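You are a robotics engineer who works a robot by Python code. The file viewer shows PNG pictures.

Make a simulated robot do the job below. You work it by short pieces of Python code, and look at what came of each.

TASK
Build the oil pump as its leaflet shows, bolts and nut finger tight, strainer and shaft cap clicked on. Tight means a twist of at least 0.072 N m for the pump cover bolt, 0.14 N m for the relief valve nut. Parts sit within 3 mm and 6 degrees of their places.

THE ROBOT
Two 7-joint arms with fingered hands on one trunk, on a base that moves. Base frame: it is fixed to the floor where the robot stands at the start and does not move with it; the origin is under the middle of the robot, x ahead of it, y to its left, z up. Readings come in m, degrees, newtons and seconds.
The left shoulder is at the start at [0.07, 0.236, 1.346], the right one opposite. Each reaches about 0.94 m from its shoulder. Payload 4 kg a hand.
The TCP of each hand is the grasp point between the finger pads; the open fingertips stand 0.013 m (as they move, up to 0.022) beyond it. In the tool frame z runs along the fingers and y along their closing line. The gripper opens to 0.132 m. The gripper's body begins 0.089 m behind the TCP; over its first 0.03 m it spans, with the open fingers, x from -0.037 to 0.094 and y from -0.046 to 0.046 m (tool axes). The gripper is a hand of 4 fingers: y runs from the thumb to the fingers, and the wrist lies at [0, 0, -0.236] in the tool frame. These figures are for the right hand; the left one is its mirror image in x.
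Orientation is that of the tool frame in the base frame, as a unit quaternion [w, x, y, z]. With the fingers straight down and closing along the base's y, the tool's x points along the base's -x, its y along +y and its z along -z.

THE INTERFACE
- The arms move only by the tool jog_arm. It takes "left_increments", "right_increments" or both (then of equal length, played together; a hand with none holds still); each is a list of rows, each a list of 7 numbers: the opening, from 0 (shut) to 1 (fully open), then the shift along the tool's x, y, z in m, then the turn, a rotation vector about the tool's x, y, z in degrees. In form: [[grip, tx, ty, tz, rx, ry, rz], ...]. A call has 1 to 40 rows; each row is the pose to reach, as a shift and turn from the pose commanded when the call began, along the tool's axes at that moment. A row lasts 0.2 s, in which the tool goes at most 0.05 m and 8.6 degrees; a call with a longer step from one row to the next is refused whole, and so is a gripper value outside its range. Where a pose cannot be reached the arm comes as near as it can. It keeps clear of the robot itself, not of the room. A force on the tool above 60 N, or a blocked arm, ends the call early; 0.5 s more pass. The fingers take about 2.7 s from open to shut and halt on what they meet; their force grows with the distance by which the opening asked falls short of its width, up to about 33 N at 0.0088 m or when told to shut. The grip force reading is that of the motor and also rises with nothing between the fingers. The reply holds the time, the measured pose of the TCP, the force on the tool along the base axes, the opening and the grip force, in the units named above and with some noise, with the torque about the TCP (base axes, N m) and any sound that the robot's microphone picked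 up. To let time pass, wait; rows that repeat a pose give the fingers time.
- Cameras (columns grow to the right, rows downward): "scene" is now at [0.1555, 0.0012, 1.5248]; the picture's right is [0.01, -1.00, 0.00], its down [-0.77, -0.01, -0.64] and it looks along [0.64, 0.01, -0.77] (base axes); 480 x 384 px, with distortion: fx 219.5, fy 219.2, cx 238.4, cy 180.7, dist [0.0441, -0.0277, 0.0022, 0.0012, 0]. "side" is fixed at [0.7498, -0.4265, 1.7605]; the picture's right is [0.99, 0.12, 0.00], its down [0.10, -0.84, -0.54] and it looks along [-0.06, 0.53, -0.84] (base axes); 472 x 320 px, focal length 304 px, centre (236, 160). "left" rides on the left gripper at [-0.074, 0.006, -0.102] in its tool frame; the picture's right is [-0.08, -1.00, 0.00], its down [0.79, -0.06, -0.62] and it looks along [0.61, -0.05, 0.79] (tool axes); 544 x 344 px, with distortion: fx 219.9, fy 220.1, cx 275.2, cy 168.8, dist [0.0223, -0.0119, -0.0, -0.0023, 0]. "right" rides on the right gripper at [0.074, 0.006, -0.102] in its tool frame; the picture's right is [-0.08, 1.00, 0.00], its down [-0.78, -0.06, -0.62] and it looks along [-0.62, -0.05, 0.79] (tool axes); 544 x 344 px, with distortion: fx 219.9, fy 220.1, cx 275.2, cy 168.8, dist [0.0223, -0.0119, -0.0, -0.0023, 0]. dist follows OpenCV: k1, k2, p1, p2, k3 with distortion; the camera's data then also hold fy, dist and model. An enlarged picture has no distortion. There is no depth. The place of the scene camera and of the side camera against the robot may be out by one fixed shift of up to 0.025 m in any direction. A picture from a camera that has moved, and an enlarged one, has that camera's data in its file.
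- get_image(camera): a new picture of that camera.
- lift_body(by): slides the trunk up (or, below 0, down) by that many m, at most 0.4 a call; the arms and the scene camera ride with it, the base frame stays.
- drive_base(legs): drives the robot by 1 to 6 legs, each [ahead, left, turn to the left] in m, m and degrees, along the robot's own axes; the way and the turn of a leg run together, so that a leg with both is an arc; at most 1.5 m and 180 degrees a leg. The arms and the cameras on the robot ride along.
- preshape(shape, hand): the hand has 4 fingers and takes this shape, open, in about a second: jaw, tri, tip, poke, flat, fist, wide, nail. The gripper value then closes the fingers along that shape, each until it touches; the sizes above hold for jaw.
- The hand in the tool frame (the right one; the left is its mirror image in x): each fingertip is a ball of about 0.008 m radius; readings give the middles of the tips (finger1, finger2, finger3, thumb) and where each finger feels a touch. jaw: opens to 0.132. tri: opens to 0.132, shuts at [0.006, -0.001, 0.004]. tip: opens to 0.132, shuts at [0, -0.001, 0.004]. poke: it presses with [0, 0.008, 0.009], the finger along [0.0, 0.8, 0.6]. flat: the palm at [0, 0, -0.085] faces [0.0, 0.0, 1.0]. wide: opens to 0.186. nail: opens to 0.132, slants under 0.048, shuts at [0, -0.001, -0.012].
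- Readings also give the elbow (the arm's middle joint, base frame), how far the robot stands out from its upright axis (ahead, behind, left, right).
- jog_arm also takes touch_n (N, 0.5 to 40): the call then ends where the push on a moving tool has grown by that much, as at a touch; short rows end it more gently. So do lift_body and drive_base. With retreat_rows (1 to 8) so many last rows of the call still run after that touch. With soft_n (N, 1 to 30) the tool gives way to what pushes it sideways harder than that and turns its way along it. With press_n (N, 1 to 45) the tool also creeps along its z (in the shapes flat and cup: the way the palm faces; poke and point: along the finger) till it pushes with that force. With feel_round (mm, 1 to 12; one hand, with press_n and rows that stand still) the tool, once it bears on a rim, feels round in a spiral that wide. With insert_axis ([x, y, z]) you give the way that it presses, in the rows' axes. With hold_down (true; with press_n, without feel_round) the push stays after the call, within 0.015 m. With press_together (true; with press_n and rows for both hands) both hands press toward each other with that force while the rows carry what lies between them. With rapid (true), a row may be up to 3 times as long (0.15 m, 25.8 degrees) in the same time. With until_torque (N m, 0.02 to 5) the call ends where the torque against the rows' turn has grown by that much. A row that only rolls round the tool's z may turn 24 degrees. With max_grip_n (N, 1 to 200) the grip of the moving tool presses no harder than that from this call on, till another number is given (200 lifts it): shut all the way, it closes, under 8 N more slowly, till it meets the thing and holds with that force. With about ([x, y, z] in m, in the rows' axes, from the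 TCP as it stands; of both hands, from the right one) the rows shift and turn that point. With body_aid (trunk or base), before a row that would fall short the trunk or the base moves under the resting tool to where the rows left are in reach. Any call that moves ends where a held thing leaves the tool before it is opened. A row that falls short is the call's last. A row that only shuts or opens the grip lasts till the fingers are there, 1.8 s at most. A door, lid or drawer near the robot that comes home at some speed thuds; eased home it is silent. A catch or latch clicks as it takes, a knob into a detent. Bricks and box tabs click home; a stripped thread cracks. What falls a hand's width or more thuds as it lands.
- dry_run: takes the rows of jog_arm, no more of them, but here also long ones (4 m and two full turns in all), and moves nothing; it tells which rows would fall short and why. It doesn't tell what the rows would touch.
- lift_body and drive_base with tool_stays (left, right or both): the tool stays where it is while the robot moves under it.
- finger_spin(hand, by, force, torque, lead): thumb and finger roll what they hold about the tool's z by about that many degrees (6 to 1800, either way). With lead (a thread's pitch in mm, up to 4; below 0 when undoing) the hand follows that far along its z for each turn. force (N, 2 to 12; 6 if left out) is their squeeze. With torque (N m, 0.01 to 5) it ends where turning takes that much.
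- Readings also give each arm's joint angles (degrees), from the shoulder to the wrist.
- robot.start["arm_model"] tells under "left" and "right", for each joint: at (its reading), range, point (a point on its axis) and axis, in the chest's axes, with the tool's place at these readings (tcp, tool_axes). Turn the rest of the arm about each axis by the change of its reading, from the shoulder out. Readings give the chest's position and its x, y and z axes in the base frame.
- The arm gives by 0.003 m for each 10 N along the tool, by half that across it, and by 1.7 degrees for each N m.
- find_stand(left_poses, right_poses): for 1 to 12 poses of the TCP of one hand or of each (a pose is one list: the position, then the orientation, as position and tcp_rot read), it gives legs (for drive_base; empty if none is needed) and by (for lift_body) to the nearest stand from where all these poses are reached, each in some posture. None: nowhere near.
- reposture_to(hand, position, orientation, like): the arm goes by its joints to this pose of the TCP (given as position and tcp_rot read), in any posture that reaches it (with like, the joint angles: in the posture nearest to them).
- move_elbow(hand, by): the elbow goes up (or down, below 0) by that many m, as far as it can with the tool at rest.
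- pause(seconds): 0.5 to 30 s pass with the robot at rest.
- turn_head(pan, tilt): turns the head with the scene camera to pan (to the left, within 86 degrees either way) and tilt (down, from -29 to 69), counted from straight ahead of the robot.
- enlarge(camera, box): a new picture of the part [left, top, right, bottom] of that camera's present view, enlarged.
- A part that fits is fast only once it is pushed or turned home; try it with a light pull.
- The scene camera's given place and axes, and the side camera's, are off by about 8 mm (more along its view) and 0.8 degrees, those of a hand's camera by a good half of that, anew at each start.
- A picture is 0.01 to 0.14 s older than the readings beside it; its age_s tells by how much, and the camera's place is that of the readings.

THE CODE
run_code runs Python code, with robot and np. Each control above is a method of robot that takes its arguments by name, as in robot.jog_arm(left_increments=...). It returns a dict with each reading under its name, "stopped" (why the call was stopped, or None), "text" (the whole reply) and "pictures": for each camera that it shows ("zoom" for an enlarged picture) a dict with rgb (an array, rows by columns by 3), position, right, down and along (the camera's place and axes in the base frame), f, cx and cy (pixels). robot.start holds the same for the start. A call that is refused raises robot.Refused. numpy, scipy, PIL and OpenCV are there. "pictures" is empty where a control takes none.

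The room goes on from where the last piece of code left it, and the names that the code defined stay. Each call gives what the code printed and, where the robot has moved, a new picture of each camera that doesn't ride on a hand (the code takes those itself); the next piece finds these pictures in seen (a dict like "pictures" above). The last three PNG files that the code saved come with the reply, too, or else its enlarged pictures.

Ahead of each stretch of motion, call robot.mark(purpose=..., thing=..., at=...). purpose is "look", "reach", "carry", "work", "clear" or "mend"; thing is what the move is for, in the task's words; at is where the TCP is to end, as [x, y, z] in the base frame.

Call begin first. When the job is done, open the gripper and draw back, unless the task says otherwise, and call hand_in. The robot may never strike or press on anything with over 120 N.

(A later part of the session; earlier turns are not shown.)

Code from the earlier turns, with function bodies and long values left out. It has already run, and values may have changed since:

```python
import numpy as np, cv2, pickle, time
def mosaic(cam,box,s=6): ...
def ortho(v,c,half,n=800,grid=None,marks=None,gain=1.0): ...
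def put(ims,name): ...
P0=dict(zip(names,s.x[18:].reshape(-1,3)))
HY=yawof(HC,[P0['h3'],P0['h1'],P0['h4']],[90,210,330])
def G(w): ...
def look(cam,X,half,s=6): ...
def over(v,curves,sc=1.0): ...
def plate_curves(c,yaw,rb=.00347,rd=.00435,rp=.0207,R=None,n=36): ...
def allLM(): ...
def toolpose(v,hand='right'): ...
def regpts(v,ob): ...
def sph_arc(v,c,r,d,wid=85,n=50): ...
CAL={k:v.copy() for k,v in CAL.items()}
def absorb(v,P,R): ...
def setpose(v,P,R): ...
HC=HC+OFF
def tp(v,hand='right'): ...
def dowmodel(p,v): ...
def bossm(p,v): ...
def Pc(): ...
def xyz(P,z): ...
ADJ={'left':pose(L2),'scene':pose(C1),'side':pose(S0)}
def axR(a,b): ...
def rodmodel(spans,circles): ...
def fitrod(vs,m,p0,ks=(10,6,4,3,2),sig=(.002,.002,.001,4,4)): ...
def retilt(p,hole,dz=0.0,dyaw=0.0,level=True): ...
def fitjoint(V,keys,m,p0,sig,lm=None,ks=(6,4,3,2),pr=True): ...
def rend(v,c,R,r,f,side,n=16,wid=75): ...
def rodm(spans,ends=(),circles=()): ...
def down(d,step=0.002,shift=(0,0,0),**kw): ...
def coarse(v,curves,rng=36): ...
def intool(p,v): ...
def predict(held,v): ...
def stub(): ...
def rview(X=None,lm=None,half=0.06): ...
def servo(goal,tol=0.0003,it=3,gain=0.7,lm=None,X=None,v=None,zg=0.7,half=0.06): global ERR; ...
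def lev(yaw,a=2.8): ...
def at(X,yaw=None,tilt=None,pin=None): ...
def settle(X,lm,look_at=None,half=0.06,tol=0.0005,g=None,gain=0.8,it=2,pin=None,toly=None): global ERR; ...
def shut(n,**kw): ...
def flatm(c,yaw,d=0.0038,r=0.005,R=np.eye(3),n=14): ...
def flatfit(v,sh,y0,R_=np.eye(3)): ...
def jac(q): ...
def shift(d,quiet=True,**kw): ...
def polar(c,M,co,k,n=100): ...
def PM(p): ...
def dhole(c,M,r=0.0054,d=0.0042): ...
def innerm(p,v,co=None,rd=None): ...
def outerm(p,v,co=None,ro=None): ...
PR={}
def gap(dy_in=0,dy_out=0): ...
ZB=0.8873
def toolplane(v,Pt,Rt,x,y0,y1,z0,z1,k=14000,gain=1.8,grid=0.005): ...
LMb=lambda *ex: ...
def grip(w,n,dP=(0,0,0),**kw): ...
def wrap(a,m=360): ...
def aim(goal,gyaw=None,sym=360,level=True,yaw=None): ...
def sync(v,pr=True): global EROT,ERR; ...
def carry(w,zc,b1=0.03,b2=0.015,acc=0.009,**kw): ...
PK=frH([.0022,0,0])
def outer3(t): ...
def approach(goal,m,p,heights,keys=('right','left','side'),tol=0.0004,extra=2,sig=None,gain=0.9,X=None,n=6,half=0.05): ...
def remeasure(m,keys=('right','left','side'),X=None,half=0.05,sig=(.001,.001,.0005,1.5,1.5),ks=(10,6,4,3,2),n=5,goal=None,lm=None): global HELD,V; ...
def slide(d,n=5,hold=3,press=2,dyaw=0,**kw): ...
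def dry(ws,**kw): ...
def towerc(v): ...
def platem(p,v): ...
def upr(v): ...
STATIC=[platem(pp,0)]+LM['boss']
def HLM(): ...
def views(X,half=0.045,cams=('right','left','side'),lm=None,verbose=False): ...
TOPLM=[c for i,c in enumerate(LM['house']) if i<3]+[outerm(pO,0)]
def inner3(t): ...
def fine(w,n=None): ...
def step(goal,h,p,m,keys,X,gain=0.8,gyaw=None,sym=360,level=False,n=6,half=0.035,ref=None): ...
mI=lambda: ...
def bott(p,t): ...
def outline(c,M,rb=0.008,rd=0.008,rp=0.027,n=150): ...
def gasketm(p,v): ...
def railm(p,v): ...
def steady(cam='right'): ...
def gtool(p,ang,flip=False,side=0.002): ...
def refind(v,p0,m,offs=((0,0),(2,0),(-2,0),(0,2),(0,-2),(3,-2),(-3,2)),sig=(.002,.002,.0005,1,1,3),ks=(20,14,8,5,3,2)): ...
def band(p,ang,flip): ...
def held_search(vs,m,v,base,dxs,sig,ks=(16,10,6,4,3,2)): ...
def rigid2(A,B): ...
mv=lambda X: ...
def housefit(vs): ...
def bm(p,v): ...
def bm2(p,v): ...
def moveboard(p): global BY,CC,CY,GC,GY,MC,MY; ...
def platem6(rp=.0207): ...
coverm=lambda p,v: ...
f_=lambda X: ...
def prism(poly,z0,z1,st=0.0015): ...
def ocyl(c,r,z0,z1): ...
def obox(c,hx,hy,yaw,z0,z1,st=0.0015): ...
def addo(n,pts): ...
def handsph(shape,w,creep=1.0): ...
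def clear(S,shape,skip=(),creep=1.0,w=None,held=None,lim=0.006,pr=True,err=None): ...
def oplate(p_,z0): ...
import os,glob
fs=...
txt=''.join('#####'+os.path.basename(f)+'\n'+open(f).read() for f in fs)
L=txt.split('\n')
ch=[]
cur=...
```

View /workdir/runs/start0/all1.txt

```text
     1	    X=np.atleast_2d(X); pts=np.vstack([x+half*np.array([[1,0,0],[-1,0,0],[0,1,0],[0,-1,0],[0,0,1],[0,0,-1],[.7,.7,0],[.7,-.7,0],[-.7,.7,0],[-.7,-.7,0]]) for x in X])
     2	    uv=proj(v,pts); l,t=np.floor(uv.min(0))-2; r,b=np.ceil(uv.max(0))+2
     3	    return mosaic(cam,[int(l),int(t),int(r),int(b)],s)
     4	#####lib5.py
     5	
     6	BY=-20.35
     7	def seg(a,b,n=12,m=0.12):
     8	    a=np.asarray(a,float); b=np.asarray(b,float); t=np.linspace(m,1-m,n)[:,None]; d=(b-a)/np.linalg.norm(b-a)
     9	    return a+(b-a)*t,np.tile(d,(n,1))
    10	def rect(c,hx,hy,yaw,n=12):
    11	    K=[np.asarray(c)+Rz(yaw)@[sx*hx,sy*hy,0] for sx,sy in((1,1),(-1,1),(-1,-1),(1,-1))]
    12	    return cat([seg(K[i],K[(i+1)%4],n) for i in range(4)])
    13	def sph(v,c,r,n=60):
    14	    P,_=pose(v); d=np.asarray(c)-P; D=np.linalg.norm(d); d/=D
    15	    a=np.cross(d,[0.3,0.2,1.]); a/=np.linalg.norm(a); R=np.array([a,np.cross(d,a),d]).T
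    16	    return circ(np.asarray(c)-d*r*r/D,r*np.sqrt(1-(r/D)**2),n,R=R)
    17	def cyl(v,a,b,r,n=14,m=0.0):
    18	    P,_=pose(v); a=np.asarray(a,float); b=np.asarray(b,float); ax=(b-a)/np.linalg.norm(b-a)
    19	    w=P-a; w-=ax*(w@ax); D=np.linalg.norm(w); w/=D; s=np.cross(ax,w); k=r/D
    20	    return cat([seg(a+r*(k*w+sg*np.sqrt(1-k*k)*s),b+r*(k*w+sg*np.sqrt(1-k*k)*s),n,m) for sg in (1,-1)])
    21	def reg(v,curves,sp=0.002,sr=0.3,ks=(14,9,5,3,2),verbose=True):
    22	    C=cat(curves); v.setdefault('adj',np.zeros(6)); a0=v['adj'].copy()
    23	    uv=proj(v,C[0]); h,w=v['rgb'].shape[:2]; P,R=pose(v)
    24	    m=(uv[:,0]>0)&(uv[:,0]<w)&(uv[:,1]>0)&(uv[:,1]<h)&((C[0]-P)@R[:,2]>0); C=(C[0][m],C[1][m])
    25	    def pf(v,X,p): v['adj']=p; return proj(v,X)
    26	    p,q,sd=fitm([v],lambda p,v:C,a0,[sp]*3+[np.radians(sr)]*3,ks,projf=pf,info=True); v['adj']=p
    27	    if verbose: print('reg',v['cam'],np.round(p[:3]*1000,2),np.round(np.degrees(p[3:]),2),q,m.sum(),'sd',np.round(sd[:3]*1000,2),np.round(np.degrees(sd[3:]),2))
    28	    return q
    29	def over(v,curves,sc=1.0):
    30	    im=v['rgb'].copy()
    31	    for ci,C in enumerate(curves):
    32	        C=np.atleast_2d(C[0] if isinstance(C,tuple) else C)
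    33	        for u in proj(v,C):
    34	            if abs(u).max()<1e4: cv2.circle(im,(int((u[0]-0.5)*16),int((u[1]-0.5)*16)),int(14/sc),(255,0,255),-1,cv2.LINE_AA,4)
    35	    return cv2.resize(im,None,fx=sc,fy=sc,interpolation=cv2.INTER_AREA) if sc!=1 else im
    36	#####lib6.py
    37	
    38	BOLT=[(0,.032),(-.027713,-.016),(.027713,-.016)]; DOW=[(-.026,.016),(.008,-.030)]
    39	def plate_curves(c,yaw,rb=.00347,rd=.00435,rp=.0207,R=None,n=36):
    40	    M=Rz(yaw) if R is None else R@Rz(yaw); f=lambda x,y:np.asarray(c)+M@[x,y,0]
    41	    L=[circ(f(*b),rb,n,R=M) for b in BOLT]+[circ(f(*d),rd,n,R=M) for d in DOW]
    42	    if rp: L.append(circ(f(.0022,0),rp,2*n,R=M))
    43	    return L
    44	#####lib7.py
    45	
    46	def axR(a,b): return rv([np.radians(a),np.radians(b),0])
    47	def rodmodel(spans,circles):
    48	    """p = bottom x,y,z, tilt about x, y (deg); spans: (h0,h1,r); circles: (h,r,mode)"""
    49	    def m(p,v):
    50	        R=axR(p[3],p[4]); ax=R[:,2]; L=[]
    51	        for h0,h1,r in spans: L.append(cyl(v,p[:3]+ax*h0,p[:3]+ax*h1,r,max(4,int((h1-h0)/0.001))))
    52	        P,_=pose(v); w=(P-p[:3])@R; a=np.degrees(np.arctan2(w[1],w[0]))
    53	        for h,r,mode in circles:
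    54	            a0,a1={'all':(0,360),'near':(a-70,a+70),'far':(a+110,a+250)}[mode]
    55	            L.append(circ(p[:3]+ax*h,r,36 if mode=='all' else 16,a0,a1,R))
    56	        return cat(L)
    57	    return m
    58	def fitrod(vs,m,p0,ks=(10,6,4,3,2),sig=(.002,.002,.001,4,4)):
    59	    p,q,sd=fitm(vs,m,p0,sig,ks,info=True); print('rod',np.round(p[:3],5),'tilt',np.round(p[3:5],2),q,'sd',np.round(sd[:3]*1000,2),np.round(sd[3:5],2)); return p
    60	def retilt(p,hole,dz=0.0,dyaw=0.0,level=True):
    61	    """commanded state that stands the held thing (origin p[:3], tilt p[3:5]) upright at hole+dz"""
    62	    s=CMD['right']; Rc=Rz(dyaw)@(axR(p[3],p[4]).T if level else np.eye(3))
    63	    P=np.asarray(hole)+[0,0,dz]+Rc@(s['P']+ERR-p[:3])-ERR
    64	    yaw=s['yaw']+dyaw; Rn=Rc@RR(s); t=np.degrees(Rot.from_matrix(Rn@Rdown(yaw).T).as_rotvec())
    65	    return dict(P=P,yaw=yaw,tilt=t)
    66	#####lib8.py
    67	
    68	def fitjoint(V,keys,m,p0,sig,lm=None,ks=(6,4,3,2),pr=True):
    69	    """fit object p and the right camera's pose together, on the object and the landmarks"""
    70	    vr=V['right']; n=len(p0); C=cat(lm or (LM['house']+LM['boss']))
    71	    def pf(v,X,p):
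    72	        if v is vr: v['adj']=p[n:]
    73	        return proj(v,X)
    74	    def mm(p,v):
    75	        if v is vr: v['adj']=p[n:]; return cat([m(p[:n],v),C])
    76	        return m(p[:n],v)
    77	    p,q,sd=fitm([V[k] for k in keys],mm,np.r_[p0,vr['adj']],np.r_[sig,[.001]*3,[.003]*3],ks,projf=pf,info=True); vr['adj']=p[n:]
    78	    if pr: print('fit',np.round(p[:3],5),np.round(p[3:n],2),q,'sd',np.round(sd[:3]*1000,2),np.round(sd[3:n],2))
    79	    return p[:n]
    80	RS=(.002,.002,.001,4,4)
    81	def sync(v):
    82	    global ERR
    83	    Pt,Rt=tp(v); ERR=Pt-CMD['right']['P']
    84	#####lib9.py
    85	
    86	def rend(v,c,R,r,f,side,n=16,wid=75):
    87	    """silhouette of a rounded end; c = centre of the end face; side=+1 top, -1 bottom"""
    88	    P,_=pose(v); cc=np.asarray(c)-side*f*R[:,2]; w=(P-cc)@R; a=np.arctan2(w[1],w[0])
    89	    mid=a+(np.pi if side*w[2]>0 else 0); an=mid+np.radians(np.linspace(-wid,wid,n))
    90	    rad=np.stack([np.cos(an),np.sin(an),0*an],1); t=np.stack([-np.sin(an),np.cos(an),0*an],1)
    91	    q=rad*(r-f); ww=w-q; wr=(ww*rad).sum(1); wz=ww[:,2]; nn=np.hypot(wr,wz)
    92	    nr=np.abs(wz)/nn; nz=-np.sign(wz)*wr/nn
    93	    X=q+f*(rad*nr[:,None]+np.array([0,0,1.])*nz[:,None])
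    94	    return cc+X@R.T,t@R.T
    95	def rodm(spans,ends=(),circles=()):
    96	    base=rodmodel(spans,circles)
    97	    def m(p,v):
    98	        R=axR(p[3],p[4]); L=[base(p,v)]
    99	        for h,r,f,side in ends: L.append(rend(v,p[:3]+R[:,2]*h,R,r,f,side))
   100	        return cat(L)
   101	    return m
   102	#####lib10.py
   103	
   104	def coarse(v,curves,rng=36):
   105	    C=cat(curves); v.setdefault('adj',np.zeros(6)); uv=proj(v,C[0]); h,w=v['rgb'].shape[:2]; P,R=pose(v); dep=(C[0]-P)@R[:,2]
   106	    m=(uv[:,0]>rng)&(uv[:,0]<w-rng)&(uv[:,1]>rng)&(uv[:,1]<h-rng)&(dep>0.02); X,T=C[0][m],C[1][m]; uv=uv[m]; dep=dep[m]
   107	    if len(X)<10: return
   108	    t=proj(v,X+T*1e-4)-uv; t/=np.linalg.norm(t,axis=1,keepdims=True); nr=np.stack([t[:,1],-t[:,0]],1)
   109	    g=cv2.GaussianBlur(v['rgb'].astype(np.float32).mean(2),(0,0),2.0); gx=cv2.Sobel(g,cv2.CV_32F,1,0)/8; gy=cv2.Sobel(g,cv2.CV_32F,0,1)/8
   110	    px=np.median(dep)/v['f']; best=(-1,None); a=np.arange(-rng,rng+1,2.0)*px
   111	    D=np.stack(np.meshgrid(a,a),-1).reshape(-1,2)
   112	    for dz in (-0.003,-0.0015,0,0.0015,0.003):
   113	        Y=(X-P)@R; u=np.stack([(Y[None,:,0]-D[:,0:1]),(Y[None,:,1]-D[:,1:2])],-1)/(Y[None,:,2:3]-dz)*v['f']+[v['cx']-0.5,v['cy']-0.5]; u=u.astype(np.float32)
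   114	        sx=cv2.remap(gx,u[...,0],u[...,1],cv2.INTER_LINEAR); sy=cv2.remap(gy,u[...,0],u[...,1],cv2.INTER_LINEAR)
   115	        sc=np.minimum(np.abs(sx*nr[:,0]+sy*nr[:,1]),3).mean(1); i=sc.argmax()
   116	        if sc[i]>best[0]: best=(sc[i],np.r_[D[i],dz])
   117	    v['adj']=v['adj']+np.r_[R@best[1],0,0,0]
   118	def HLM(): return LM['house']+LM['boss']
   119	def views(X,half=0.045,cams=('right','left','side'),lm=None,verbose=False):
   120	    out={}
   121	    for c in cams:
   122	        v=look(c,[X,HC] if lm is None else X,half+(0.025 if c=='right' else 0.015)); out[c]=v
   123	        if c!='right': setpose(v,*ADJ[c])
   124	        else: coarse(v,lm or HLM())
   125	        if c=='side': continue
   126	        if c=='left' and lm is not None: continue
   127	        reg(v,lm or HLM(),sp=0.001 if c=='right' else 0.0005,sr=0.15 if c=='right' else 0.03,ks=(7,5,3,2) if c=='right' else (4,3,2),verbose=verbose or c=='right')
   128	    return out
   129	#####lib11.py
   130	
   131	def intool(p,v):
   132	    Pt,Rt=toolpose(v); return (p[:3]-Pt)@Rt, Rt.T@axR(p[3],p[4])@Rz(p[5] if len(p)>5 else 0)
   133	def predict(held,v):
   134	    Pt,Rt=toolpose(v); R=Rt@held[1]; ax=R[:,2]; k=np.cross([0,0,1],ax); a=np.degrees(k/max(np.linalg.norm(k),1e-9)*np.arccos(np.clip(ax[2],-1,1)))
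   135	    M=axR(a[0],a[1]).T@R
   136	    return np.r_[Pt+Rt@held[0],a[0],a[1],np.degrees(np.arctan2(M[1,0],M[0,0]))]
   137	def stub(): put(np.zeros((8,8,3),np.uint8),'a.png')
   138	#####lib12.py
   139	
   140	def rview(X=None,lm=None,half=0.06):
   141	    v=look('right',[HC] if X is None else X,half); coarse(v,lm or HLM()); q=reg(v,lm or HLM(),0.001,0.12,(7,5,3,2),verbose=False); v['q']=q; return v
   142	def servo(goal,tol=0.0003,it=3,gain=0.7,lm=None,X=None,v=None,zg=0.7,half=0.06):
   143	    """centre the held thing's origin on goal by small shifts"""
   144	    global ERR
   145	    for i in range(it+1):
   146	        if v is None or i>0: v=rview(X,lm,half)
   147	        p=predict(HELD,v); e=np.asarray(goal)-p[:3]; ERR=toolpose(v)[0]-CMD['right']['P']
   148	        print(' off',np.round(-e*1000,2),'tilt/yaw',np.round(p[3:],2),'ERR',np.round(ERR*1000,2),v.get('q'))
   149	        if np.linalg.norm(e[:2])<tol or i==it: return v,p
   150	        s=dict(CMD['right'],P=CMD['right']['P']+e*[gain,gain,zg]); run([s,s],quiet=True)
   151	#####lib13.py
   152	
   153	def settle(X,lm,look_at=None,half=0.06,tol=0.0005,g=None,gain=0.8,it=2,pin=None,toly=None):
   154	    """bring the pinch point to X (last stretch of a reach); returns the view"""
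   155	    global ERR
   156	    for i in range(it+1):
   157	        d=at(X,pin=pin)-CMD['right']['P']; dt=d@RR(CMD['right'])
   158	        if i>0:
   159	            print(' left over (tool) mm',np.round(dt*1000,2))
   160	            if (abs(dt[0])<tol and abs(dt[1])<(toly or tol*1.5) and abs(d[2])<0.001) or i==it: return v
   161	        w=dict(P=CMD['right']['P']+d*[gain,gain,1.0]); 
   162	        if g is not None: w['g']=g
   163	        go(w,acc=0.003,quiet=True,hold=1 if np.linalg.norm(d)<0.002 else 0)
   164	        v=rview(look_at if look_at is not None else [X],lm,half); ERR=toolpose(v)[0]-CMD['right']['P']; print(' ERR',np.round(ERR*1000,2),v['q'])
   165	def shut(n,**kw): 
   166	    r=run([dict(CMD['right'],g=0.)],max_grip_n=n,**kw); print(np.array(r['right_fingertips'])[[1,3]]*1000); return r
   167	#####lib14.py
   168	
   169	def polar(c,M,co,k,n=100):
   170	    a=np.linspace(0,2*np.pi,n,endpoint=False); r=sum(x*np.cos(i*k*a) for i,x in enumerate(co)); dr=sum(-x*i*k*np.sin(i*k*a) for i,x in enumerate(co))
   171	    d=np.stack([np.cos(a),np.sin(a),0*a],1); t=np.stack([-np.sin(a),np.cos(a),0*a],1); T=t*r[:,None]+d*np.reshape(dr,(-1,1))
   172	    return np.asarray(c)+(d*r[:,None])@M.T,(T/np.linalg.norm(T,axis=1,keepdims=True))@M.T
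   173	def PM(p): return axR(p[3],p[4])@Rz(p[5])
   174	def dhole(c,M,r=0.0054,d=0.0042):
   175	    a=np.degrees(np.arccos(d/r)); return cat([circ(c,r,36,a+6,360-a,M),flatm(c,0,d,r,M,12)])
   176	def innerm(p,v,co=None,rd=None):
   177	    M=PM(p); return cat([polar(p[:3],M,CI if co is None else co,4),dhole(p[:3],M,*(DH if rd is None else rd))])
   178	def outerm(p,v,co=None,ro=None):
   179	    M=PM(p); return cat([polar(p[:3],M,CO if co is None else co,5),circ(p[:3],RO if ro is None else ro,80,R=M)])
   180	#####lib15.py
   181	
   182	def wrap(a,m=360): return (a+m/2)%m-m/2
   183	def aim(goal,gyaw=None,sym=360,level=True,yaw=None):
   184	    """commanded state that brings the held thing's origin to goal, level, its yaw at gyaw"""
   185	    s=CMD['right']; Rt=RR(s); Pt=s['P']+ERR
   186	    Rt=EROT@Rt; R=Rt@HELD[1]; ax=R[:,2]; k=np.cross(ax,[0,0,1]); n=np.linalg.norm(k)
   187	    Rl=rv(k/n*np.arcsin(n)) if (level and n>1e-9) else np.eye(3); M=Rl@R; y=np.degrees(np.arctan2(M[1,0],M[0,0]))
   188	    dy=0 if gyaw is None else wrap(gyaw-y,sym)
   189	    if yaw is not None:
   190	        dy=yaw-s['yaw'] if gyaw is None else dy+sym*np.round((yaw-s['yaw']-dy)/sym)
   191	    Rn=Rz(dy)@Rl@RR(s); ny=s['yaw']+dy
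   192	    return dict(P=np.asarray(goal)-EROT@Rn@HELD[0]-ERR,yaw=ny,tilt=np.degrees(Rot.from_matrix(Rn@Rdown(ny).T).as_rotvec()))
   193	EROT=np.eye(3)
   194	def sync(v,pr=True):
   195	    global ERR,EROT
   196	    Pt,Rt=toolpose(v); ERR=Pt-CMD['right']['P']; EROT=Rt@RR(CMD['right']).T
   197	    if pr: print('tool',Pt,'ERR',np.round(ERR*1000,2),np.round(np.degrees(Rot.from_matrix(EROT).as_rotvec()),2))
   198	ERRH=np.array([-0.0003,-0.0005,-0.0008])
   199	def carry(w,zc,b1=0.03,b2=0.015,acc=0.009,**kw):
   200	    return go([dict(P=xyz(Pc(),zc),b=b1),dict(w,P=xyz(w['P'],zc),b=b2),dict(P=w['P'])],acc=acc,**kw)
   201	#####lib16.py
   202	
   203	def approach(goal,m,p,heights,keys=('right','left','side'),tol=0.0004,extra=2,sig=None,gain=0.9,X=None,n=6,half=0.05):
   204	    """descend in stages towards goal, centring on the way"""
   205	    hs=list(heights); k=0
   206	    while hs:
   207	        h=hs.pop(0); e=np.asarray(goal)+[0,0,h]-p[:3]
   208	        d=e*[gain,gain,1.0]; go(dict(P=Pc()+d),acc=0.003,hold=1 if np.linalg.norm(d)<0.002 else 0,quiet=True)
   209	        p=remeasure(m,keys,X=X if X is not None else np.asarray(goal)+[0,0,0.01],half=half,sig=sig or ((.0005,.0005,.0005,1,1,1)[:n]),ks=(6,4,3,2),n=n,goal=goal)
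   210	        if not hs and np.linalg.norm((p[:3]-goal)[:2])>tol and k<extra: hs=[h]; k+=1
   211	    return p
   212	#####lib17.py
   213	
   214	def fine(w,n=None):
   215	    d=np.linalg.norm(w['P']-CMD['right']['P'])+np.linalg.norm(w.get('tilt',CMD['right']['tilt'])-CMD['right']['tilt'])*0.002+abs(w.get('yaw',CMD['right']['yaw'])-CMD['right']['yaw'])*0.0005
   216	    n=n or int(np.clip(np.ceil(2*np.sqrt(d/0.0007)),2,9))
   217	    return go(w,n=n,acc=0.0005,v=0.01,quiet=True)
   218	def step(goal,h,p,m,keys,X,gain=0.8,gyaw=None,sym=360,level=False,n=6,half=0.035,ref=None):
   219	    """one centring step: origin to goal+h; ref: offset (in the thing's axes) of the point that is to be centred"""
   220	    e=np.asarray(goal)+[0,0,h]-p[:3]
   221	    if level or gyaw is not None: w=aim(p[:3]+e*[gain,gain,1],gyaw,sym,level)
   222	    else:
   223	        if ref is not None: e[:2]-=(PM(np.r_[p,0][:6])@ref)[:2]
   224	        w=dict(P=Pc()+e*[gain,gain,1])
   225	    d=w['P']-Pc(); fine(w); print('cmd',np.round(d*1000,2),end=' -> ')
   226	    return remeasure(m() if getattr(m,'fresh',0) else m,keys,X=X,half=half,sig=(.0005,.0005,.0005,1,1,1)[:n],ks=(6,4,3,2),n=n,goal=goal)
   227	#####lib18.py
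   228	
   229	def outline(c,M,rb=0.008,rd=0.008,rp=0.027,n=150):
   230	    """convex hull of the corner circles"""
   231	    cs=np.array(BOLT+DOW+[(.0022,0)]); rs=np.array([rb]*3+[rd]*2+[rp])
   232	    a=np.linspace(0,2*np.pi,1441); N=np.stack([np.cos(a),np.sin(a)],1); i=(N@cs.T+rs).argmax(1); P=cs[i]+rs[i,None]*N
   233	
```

View /workdir/runs/start0/all2.txt

```text
     1	    s=np.r_[0,np.cumsum(np.linalg.norm(np.diff(P,axis=0),axis=1)+1e-9)]; t=np.linspace(0,s[-1],n,endpoint=False)
     2	    Q=np.stack([np.interp(t,s,P[:,0]),np.interp(t,s,P[:,1]),0*t],1); an=np.interp(t,s,a); T=np.stack([-np.sin(an),np.cos(an),0*t],1)
     3	    return np.asarray(c)+Q@M.T,T@M.T
     4	def gasketm(p,v): return cat(plate_curves(p[:3],p[5],.0035,.0044,.02125,R=axR(p[3],p[4]),n=20)+[outline(p[:3],PM(p),*OUT)])
     5	#####lib19.py
     6	
     7	_mosaic=mosaic
     8	def steady(cam='right'):
     9	    a=None
    10	    for i in range(6):
    11	        b=robot.get_image(camera=cam)['pictures'][cam]; k=np.r_[b['position'],b['along'],b['age_s']]
    12	        if a is not None and np.allclose(a,k,atol=1e-6): return i
    13	        a=k; time.sleep(0.5)
    14	    return -1
    15	def gtool(p,ang,flip=False,side=0.002):
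    16	    """tool axes and pinch middle for a plate p, closing along ang (deg, plate axes)"""
    17	    M=PM(p); y=M@[np.cos(np.radians(ang)),np.sin(np.radians(ang)),0]*(-1 if flip else 1); z=-M[:,2]; R=np.array([np.cross(y,z),y,z]).T
    18	    yaw=np.degrees(np.arctan2(-y[0],y[1])); tilt=np.degrees(Rot.from_matrix(R@Rdown(yaw).T).as_rotvec())
    19	    n=np.array([np.cos(np.radians(ang)),np.sin(np.radians(ang)),0]); o=outline([0,0,0],np.eye(3),*OUT,n=600)[0]; t=np.array([n[1],-n[0],0])
    20	    k=np.abs(o@t-side)<0.0004; s=o[k]@n
    21	    return yaw,tilt,p[:3]+M@(n*(s.max()+s.min())/2+t*side),s.max()-s.min()
    22	#####lib20.py
    23	
    24	from scipy.spatial import cKDTree
    25	def prism(poly,z0,z1,st=0.0015):
    26	    poly=np.asarray(poly)[:,:2]; lo=poly.min(0); hi=poly.max(0)
    27	    g=np.stack(np.meshgrid(np.arange(lo[0],hi[0],st),np.arange(lo[1],hi[1],st)),-1).reshape(-1,2)
    28	    c=(poly*1e4).astype(np.float32).reshape(-1,1,2); ins=np.array([cv2.pointPolygonTest(c,(float(x*1e4),float(y*1e4)),False)>=0 for x,y in g])
    29	    e=np.vstack([np.linspace(a,b,max(2,int(np.linalg.norm(b-a)/st)+1)) for a,b in zip(poly,np.roll(poly,-1,0))])
    30	    return np.vstack([np.c_[g[ins],np.full(ins.sum(),z1)]]+[np.c_[e,np.full(len(e),z)] for z in np.linspace(z0,z1,max(2,int((z1-z0)/st)+1))])
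    31	def ocyl(c,r,z0,z1): return prism(circ([c[0],c[1],0],r,24)[0],z0,z1)
    32	def obox(c,hx,hy,yaw,z0,z1,st=0.0015): return prism([np.r_[c[:2],0]+Rz(yaw)@[a*hx,b*hy,0] for a,b in((1,1),(-1,1),(-1,-1),(1,-1))],z0,z1,st)
    33	OBS={}
    34	def addo(n,pts): OBS[n]=cKDTree(pts)
    35	def handsph(shape,w,creep=1.0):
    36	    L=[]; s=np.clip((0.074-w)/0.026,0,1) if shape=='nail' else 0
    37	    A=lambda a,b:(1-s)*np.array(a)+s*np.array(b)
    38	    ft=np.array([w/2+.008,A(.0048,-.011)]); tt=np.array([-w/2-.0095,A(.0037,-.0128)])
    39	    u=np.clip(w/0.13,0,1)*(1-s)
    40	    fj=ft+A([.017-.012*u,-.017-.005*u],[.022,-.008]); fm=ft+A([.027-.03*u,-.046],[.038,-.035]); tj=tt+A([-.010+.009*u,-.022],[-.024,-.009]); tm=tt+A([-.024+.025*u,-.05],[-.038,-.038])
    41	    def chain(nm,x,pts,rs):
    42	        for (a,ra),(b,rb) in zip(zip(pts,rs),zip(pts[1:],rs[1:])):
    43	            for t in np.linspace(0,1,5): q=a+(b-a)*t; L.append((nm,[x,q[0],q[1]],ra+(rb-ra)*t))
    44	    chain('finger',0,[ft,fj,fm,np.array([.028,-.1])],[.0088,.0115,.012,.012]); chain('thumb',0,[tt,tj,tm,np.array([-.03,-.1])],[.0105,.0125,.013,.013])
    45	    for x in (-.023,.023):
    46	        for k in ([0,0.5,1.0] if creep>=1 else [0,creep]):
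    47	            tip=np.array([.102,-.0123])+k*np.array([-.024,.0168])+4*k*(1-k)*np.array([.002,.001])
    48	            chain('idle',x,[tip,np.array([.088,-.032])+k*np.array([-.016,.013]),np.array([.066,-.058])+k*np.array([-.007,.005]),np.array([.028,-.1])],[.0092,.0115,.012,.012])
    49	    for x in (-.02,.02,.074):
    50	        for y in ((-.026,0,.026) if x<.05 else (.006,)): L.append(('palm',[x,y,-.107],.021))
    51	    L.append(('palm',[-.05,0,-.15],.025))
    52	    return [l[0] for l in L],np.array([l[1] for l in L]),np.array([l[2] for l in L])
    53	def clear(S,shape,skip=(),creep=1.0,w=None,held=None,lim=0.006,pr=True,err=None):
    54	    S=[CMD['right']]+list(S) if pr else list(S); out={}; E=ERR if err is None else err
    55	    for i in range(max(1,len(S)-1)):
    56	        for t in ((0.25,0.5,0.75,1) if len(S)>1 else (0,)):
    57	            s=unvec(vec(S[i])*(1-t)+vec(S[min(i+1,len(S)-1)])*t); nm,X,r=handsph(shape,max(s['g']*0.132,0) if w is None else w,creep)
    58	            if held is not None: nm=nm+['held']*len(held); X=np.vstack([X,held]); r=np.r_[r,np.zeros(len(held))]
    59	            X=s['P']+E+X@RR(s).T
    60	            for n,T in OBS.items():
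    61	                if n in skip: continue
    62	                d=T.query(X,distance_upper_bound=0.04)[0]-r
    63	                for j in np.where(d<lim)[0]:
    64	                    k=(n,nm[j])
    65	                    if k not in out or d[j]<out[k][0]: out[k]=(d[j],i+t)
    66	    if pr: print('clearance:',', '.join('%s/%s %.1f @%.1f'%(*k,d*1000,i) for k,(d,i) in sorted(out.items(),key=lambda x:x[1][0])) or 'all over %.0f mm'%(lim*1000),'| rows',len(S)-1)
    67	    return out
    68	
    69	
```

```python
import inspect,types
names=[n for n,f in list(globals().items()) if isinstance(f,types.FunctionType) and f.__globals__ is globals()]
want='toH frH allLM toolpose setpose tp at Pc xyz down lev flatm remeasure shift LMb grip outer3 mO slide dry towerc platem upr inner3 mI bott railm refind band held_search housefit platem6 midm coverm oplate bossm toolplane views rview mosaic look sync moveboard'.split()
s=''
for n in want:
    try: s+=inspect.getsource(globals()[n])
    except Exception as e: s+='# '+n+' n/a\n'
open('all3.txt','w').write(s); print(len(s)); print(HC,HY,PK,len(TOPLM),[len(x[0]) for x in HLM()], type(STATIC), CAL, ADJ)
```

```text
8231
[0.8325 0.3073 0.925 ] -87.78062125381496 [0.8326 0.3051 0.925 ] 4 [36, 36, 36, 180, 40, 50] <class 'list'> {'scene': array([ 0.0062, -0.0137,  0.0029,  0.0165,  0.0025,  0.0081]), 'side': array([ 0.0089,  0.0108, -0.0012, -0.006 , -0.0018, -0.0049]), 'left': array([ 0.0033, -0.0034,  0.0101, -0.0002, -0.009 ,  0.0089]), 'right': array([-0.0004,  0.0059, -0.0096, -0.0003,  0.0078, -0.0063])} {'left': (array([0.6766, 0.6244, 1.0114]), array([[ 0.8666,  0.1866,  0.4627],
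       [ 0.4968, -0.2365, -0.835 ],
       [-0.0464,  0.9535, -0.2977]])), 'scene': (array([0.412 , 0.2843, 1.5104]), array([[ 0.0032, -0.7563,  0.6542],
       [-1.    , -0.0005,  0.0043],
       [-0.003 , -0.6542, -0.7563]])), 'side': (array([ 0.7598, -0.4352,  1.7557]), array([[ 0.9924,  0.1048, -0.0649],
       [ 0.1233, -0.8392,  0.5296],
       [ 0.001 , -0.5336, -0.8457]]))}
at 171 s; pictures: none, as the robot has not moved
```

View /workdir/runs/start0/all3.txt

```text
     1	def toH(X): return (np.asarray(X)-HC)@Rz(HY)
     2	def frH(x): return HC+np.asarray(x,float)@Rz(HY).T
     3	def allLM(): return sum(LM.values(),[])
     4	def toolpose(v,hand='right'):
     5	    P,R=pose(v); sx=1 if hand=='right' else -1
     6	    Rm=MR[hand]@rv(CAL[hand][3:]); Pm=MP[hand]+MR[hand]@CAL[hand][:3]
     7	    Rt=R@Rm.T; return P-Rt@Pm,Rt
     8	def setpose(v,P,R):
     9	    v.pop('adj',None); P1,R1=pose(v); v['adj']=np.r_[P-P1,Rot.from_matrix(R@R1.T).as_rotvec()]
    10	def tp(v,hand='right'):
    11	    Pt,Rt=toolpose(v,hand); print('tool',Pt,'-cmd mm',np.round((Pt-CMD[hand]['P'])*1000,2),'deg',np.round(np.degrees(Rot.from_matrix(Rt@RR(CMD[hand]).T).as_rotvec()),2)); return Pt,Rt
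    12	def at(X,yaw=None,tilt=None,pin=None):
    13	    s=CMD['right']; R=RR(dict(yaw=s['yaw'] if yaw is None else yaw,tilt=s['tilt'] if tilt is None else np.asarray(tilt)))
    14	    return np.asarray(X)-R@(PIN if pin is None else pin)-ERR
    15	def Pc(): return CMD['right']['P'].copy()
    16	def xyz(P,z): return np.array([P[0],P[1],z])
    17	def down(d,step=0.002,shift=(0,0,0),**kw):
    18	    s=CMD['right']; S=[]; P=s['P']+np.asarray(shift,float)
    19	    if np.linalg.norm(shift)>0: S+=[dict(s,P=P)]*2
    20	    n=int(np.ceil(abs(d)/step)); S+=[dict(s,P=P-[0,0,d*(i+1)/n]) for i in range(n)]
    21	    r=run(S,**kw)
    22	    if r['stopped']: CMD['right']['P']=np.r_[P[:2],r['right_position'][2]-0.0003]
    23	    return r
    24	def lev(yaw,a=2.8): return a*np.array([np.cos(np.radians(yaw)),np.sin(np.radians(yaw)),0])
    25	def flatm(c,yaw,d=0.0038,r=0.005,R=np.eye(3),n=14):
    26	    M=R@Rz(yaw); h=np.sqrt(r*r-d*d); return seg(np.asarray(c)+M@[d,-h,0],np.asarray(c)+M@[d,h,0],n,0.1)
    27	def remeasure(m,keys=('right','left','side'),X=None,half=0.05,sig=(.001,.001,.0005,1.5,1.5),ks=(10,6,4,3,2),n=5,goal=None,lm=None):
    28	    global HELD,V
    29	    import io,contextlib
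    30	    with contextlib.redirect_stdout(io.StringIO()) as f:
    31	        V=views(X,half,cams=keys); p=predict(HELD,V['right'])[:n]; p1=p.copy()
    32	        p=fitjoint(V,keys,m,p,sig,ks=ks); sync(V['right']); HELD=intool(p,V['right'])
    33	    q=[l for l in f.getvalue().split('\n') if l.startswith('fit')][0]; q=q[q.index('[('):q.index(')]')+2]
    34	    print('off',np.round((p[:3]-(HC if goal is None else goal))*1000,2),'ang',np.round(p[3:],2),'| slip',np.round((p[:3]-p1[:3])*1000,1),np.round(p[3:]-p1[3:],1),'ERR',np.round(ERR*1000,1),q,'w',LAST['right_grip_width']); return p
    35	def shift(d,quiet=True,**kw):
    36	    s=dict(CMD['right'],P=Pc()+np.asarray(d,float)); return run([s,s],quiet=quiet,**kw)
    37	LMb=lambda *ex: sum([LM[k] for k in LM if k not in ex],[])
    38	def grip(w,n,dP=(0,0,0),**kw):
    39	    s=dict(CMD['right'],P=Pc()+np.asarray(dP,float)); S=([s] if np.linalg.norm(dP)>0 else [])+[dict(s,g=G(w))]
    40	    r=run(S,max_grip_n=n,**kw); print(np.array(r['right_fingertips'])*1000); return r
    41	def outer3(t):
    42	    def m(p,v):
    43	        M=PM(p); P,_=pose(v); w=(P-p[:3])@M; a=np.degrees(np.arctan2(w[1],w[0]))
    44	        return cat([outerm(p,v),circ(p[:3]-M[:,2]*t,RO,30,a-65,a+65,M)])
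    45	    return m
    46	    def m(p,v):
    47	        M=PM(p); P,_=pose(v); w=(P-p[:3])@M; a=np.degrees(np.arctan2(w[1],w[0]))
    48	        return cat([outerm(p,v),circ(p[:3]-M[:,2]*t,RO,30,a-65,a+65,M)])
    49	def slide(d,n=5,hold=3,press=2,dyaw=0,**kw):
    50	    s=CMD['right']; S=[dict(s,P=s['P']+np.asarray(d,float)*(i+1)/n,yaw=s['yaw']+dyaw*(i+1)/n) for i in range(n)]; S+=[S[-1]]*hold
    51	    r=run(S,press_n=press,**kw); CMD['right']['P'][2]=r['right_position'][2]-0.0005; return r
    52	def dry(ws,**kw):
    53	    S=plan('right',ws,**kw); t=robot.dry_run(right_increments=torows('right',S))['text']; print(len(S),t.split('\n')[0]); return S
    54	def towerc(v): return [cyl(v,frH([-.066,0,-0.022]),frH([-.066,0,-0.006]),.014,20),cyl(v,frH([-.066,0,0.0]),frH([-.066,0,0.004]),.009,6)]
    55	def platem(p,v): return rect(frH([p[0],p[1],p[2]]),p[3],p[4],HY,20)
    56	def upr(v): return [mDw(d,v) for d in DW]+[rodm([(0.004,0.056,.005)])(pSh,v)]+towerc(v)
    57	def inner3(t):
    58	    def m(p,v):
    59	        M=PM(p); P,_=pose(v); B,T=polar(p[:3]-M[:,2]*t,M,CI,4); N=np.cross(T,M[:,2]); w=P-B; w-=np.outer(w@M[:,2],M[:,2]); w/=np.linalg.norm(w,axis=1,keepdims=True)
    60	        a=np.degrees(np.arctan2((P-p[:3])@M[:,1],(P-p[:3])@M[:,0])); key=id(v)
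    61	        if key not in cache: cache[key]=np.where((N*w).sum(1)>0.4)[0]
    62	        k=cache[key]; return cat([innerm(p,v),(B[k],T[k])])
    63	    cache={}
    64	    return m
    65	mI=lambda: inner3(0.0116); mI.fresh=1
    66	def bott(p,t): return p[:3]-PM(np.r_[p,0][:6])[:,2]*t
    67	def railm(p,v): return rect(p[:3],p[3],p[4],BY,14)
    68	def refind(v,p0,m,offs=((0,0),(2,0),(-2,0),(0,2),(0,-2),(3,-2),(-3,2)),sig=(.002,.002,.0005,1,1,3),ks=(20,14,8,5,3,2)):
    69	    best=None
    70	    for o in offs:
    71	        p_=np.array(p0,float); p_[:2]+=np.array(o)*0.001; p_,q=fitm(v if isinstance(v,list) else [v],m,p_,sig,ks=ks); sc=sum(a for a,b in q)
    72	        if best is None or sc>best[0]: best=(sc,p_,q)
    73	    print('found',best[1],best[2]); return best[1]
    74	def band(p,ang,flip):
    75	    """middle of the band on the side ang, its width, and the tool's turn with the finger outside (flip: thumb outside)"""
    76	    yaw,tilt,_,_=gtool(p,ang,flip); n=np.array([np.cos(np.radians(ang)),np.sin(np.radians(ang)),0]); t=np.array([n[1],-n[0],0]); c=np.array([.0022,0,0])
    77	    o=outline([0,0,0],np.eye(3),*OUT,n=900)[0]-c; s=(o@n)[np.abs(o@t)<0.0003].max()
    78	    return yaw,tilt,p[:3]+PM(p)@(c+n*(s+0.02125)/2),s-0.02125
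    79	def held_search(vs,m,v,base,dxs,sig,ks=(16,10,6,4,3,2)):
    80	    best=None
    81	    for dx in dxs:
    82	        H=(base[0]+np.array(dx[:3])*0.001,rv(np.radians(dx[3:]))@base[1] if len(dx)>3 else base[1])
    83	        p_,q=fitm(vs,m,predict(H,v),sig,ks=ks); sc=sum(a for a,b in q)
    84	        if best is None or sc>best[0]: best=(sc,p_,q)
    85	    print('found',best[1],best[2]); return best[1]
    86	def housefit(vs):
    87	    p,q=fitm(vs,lambda p,v:cat(plate_curves(p[:3],p[3])[:3]+[circ(p[:3]+Rz(p[3])@[-.066,0,.0054],.0068,40),circ(p[:3]+Rz(p[3])@[.064,0,-.0021],.0109,50)]),[*HC,HY],[.001,.001,0,1],ks=(5,3,2)); print('housing shift mm',(p[:2]-HC[:2])*1000,'turn',p[3]-HY,q); return p
    88	def platem6(rp=.0207): return lambda p,v: cat(plate_curves(p[:3],p[5],rp=rp,R=axR(p[3],p[4]),n=24)+[outline(p[:3],PM(p),*OUT)])
    89	def platem6(rp=.0207): return lambda p,v: cat(plate_curves(p[:3],p[5],rp=rp,R=axR(p[3],p[4]),n=24)+[outline(p[:3],PM(p),*OUT)])
    90	midm=platem6(); coverm=lambda p,v: cat([platem6(None)(p,v),circ(p[:3]+PM(p)[:,2]*0.012,.0055,30,R=PM(p)),circ(p[:3]+PM(p)[:,2]*0.012,.0108,40,R=PM(p))])
    91	def oplate(p_,z0): return prism(outline(p_[:3],PM(p_),*OUT,n=40)[0],z0,p_[2])
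    92	def bossm(p,v): 
    93	    return cat([circ(frH([p[0],0,p[1]]),p[2],40),cyl(v,frH([p[0],0,-0.024]),frH([p[0],0,-0.008]),p[3],10)])
    94	def toolplane(v,Pt,Rt,x,y0,y1,z0,z1,k=14000,gain=1.8,grid=0.005):
    95	    ys=np.arange(y0,y1,1/k); zs=np.arange(z0,z1,1/k)
    96	    Gd=Pt+x*Rt[:,0]+ys[None,:,None]*Rt[:,1]+zs[:,None,None]*Rt[:,2]
    97	    im=np.ascontiguousarray(np.clip(samp(v,proj(v,Gd))*float(gain),0,255).astype(np.uint8))
    98	    for y in np.arange(np.ceil(y0/grid),y1/grid)*grid:
    99	        cv2.putText(im,'%.0f'%(y*1000),(int((y-y0)*k)-8,10),0,0.4,(255,255,0),1)
   100	        for z in np.arange(np.ceil(z0/grid),z1/grid)*grid: cv2.drawMarker(im,(int((y-y0)*k),int((z-z0)*k)),(0,255,255),cv2.MARKER_CROSS,5,1)
   101	    for z in np.arange(np.ceil(z0/grid),z1/grid)*grid: cv2.putText(im,'%.0f'%(z*1000),(0,int((z-z0)*k)+4),0,0.4,(255,255,0),1)
   102	    return im
   103	def views(X,half=0.045,cams=('right','left','side'),lm=None,verbose=False):
   104	    out={}
   105	    for c in cams:
   106	        v=look(c,[X,HC] if lm is None else X,half+(0.025 if c=='right' else 0.02)); out[c]=v
   107	        if c=='right':
   108	            coarse(v,lm or HLM()); v['q']=reg(v,lm or HLM(),0.001,0.12,(7,5,3,2),verbose=True); continue
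   109	        setpose(v,*ADJ[c])
   110	        if c=='side' or lm is not None: continue
   111	        if c=='left': reg(v,towerc(v)+STATIC+TOPLM,0.0004,0.02,(3,2,2),verbose=verbose)
   112	        else: reg(v,STATIC+TOPLM,0.001,0.05,(5,3,2),verbose=verbose)
   113	    return out
   114	# rview n/a
   115	# mosaic n/a
   116	# look n/a
   117	# sync n/a
   118	def moveboard(p):
   119	    global BY,MC,CC,GC,MY,CY,GY
   120	    R=Rz(p[2]); f=lambda X:(np.asarray(X)-c0)@R.T+c0+[p[0],p[1],0]
   121	    for n in P0:
   122	        if not n.startswith('h'): P0[n]=f(P0[n])
   123	    for D in (BL,RL):
   124	        for n in D: D[n][:3]=f(D[n][:3])
   125	    for n in PR: PR[n][:3]=f(PR[n][:3]); PR[n][5]+=p[2]
   126	    for k in LM:
   127	        if k not in ('house','boss'): LM[k]=[(f(c[0]),c[1]@R.T) for c in LM[k]]
   128	    MC,CC,GC=f(MC),f(CC),f(GC); MY+=p[2]; CY+=p[2]; GY+=p[2]; BY+=p[2]
   129	
```

```python
print(steady())
vr=mosaic('right',[0,0,544,344],3); 
vs=look('side',[PR['gA'][:3],PR['gB'][:3],PR['cover'][:3],P0['b2'],P0['pist']],0.06); setpose(vs,*ADJ['side'])
put(vr['rgb'],'a.png'); put(vs['rgb'],'b.png')
c=np.array([0.78,-0.06,ZB]); put(ortho(vs,c,0.23,1000,grid=0.05),'c.png')
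```

```text
1
at 171 s; pictures: a.png, b.png, c.png
```

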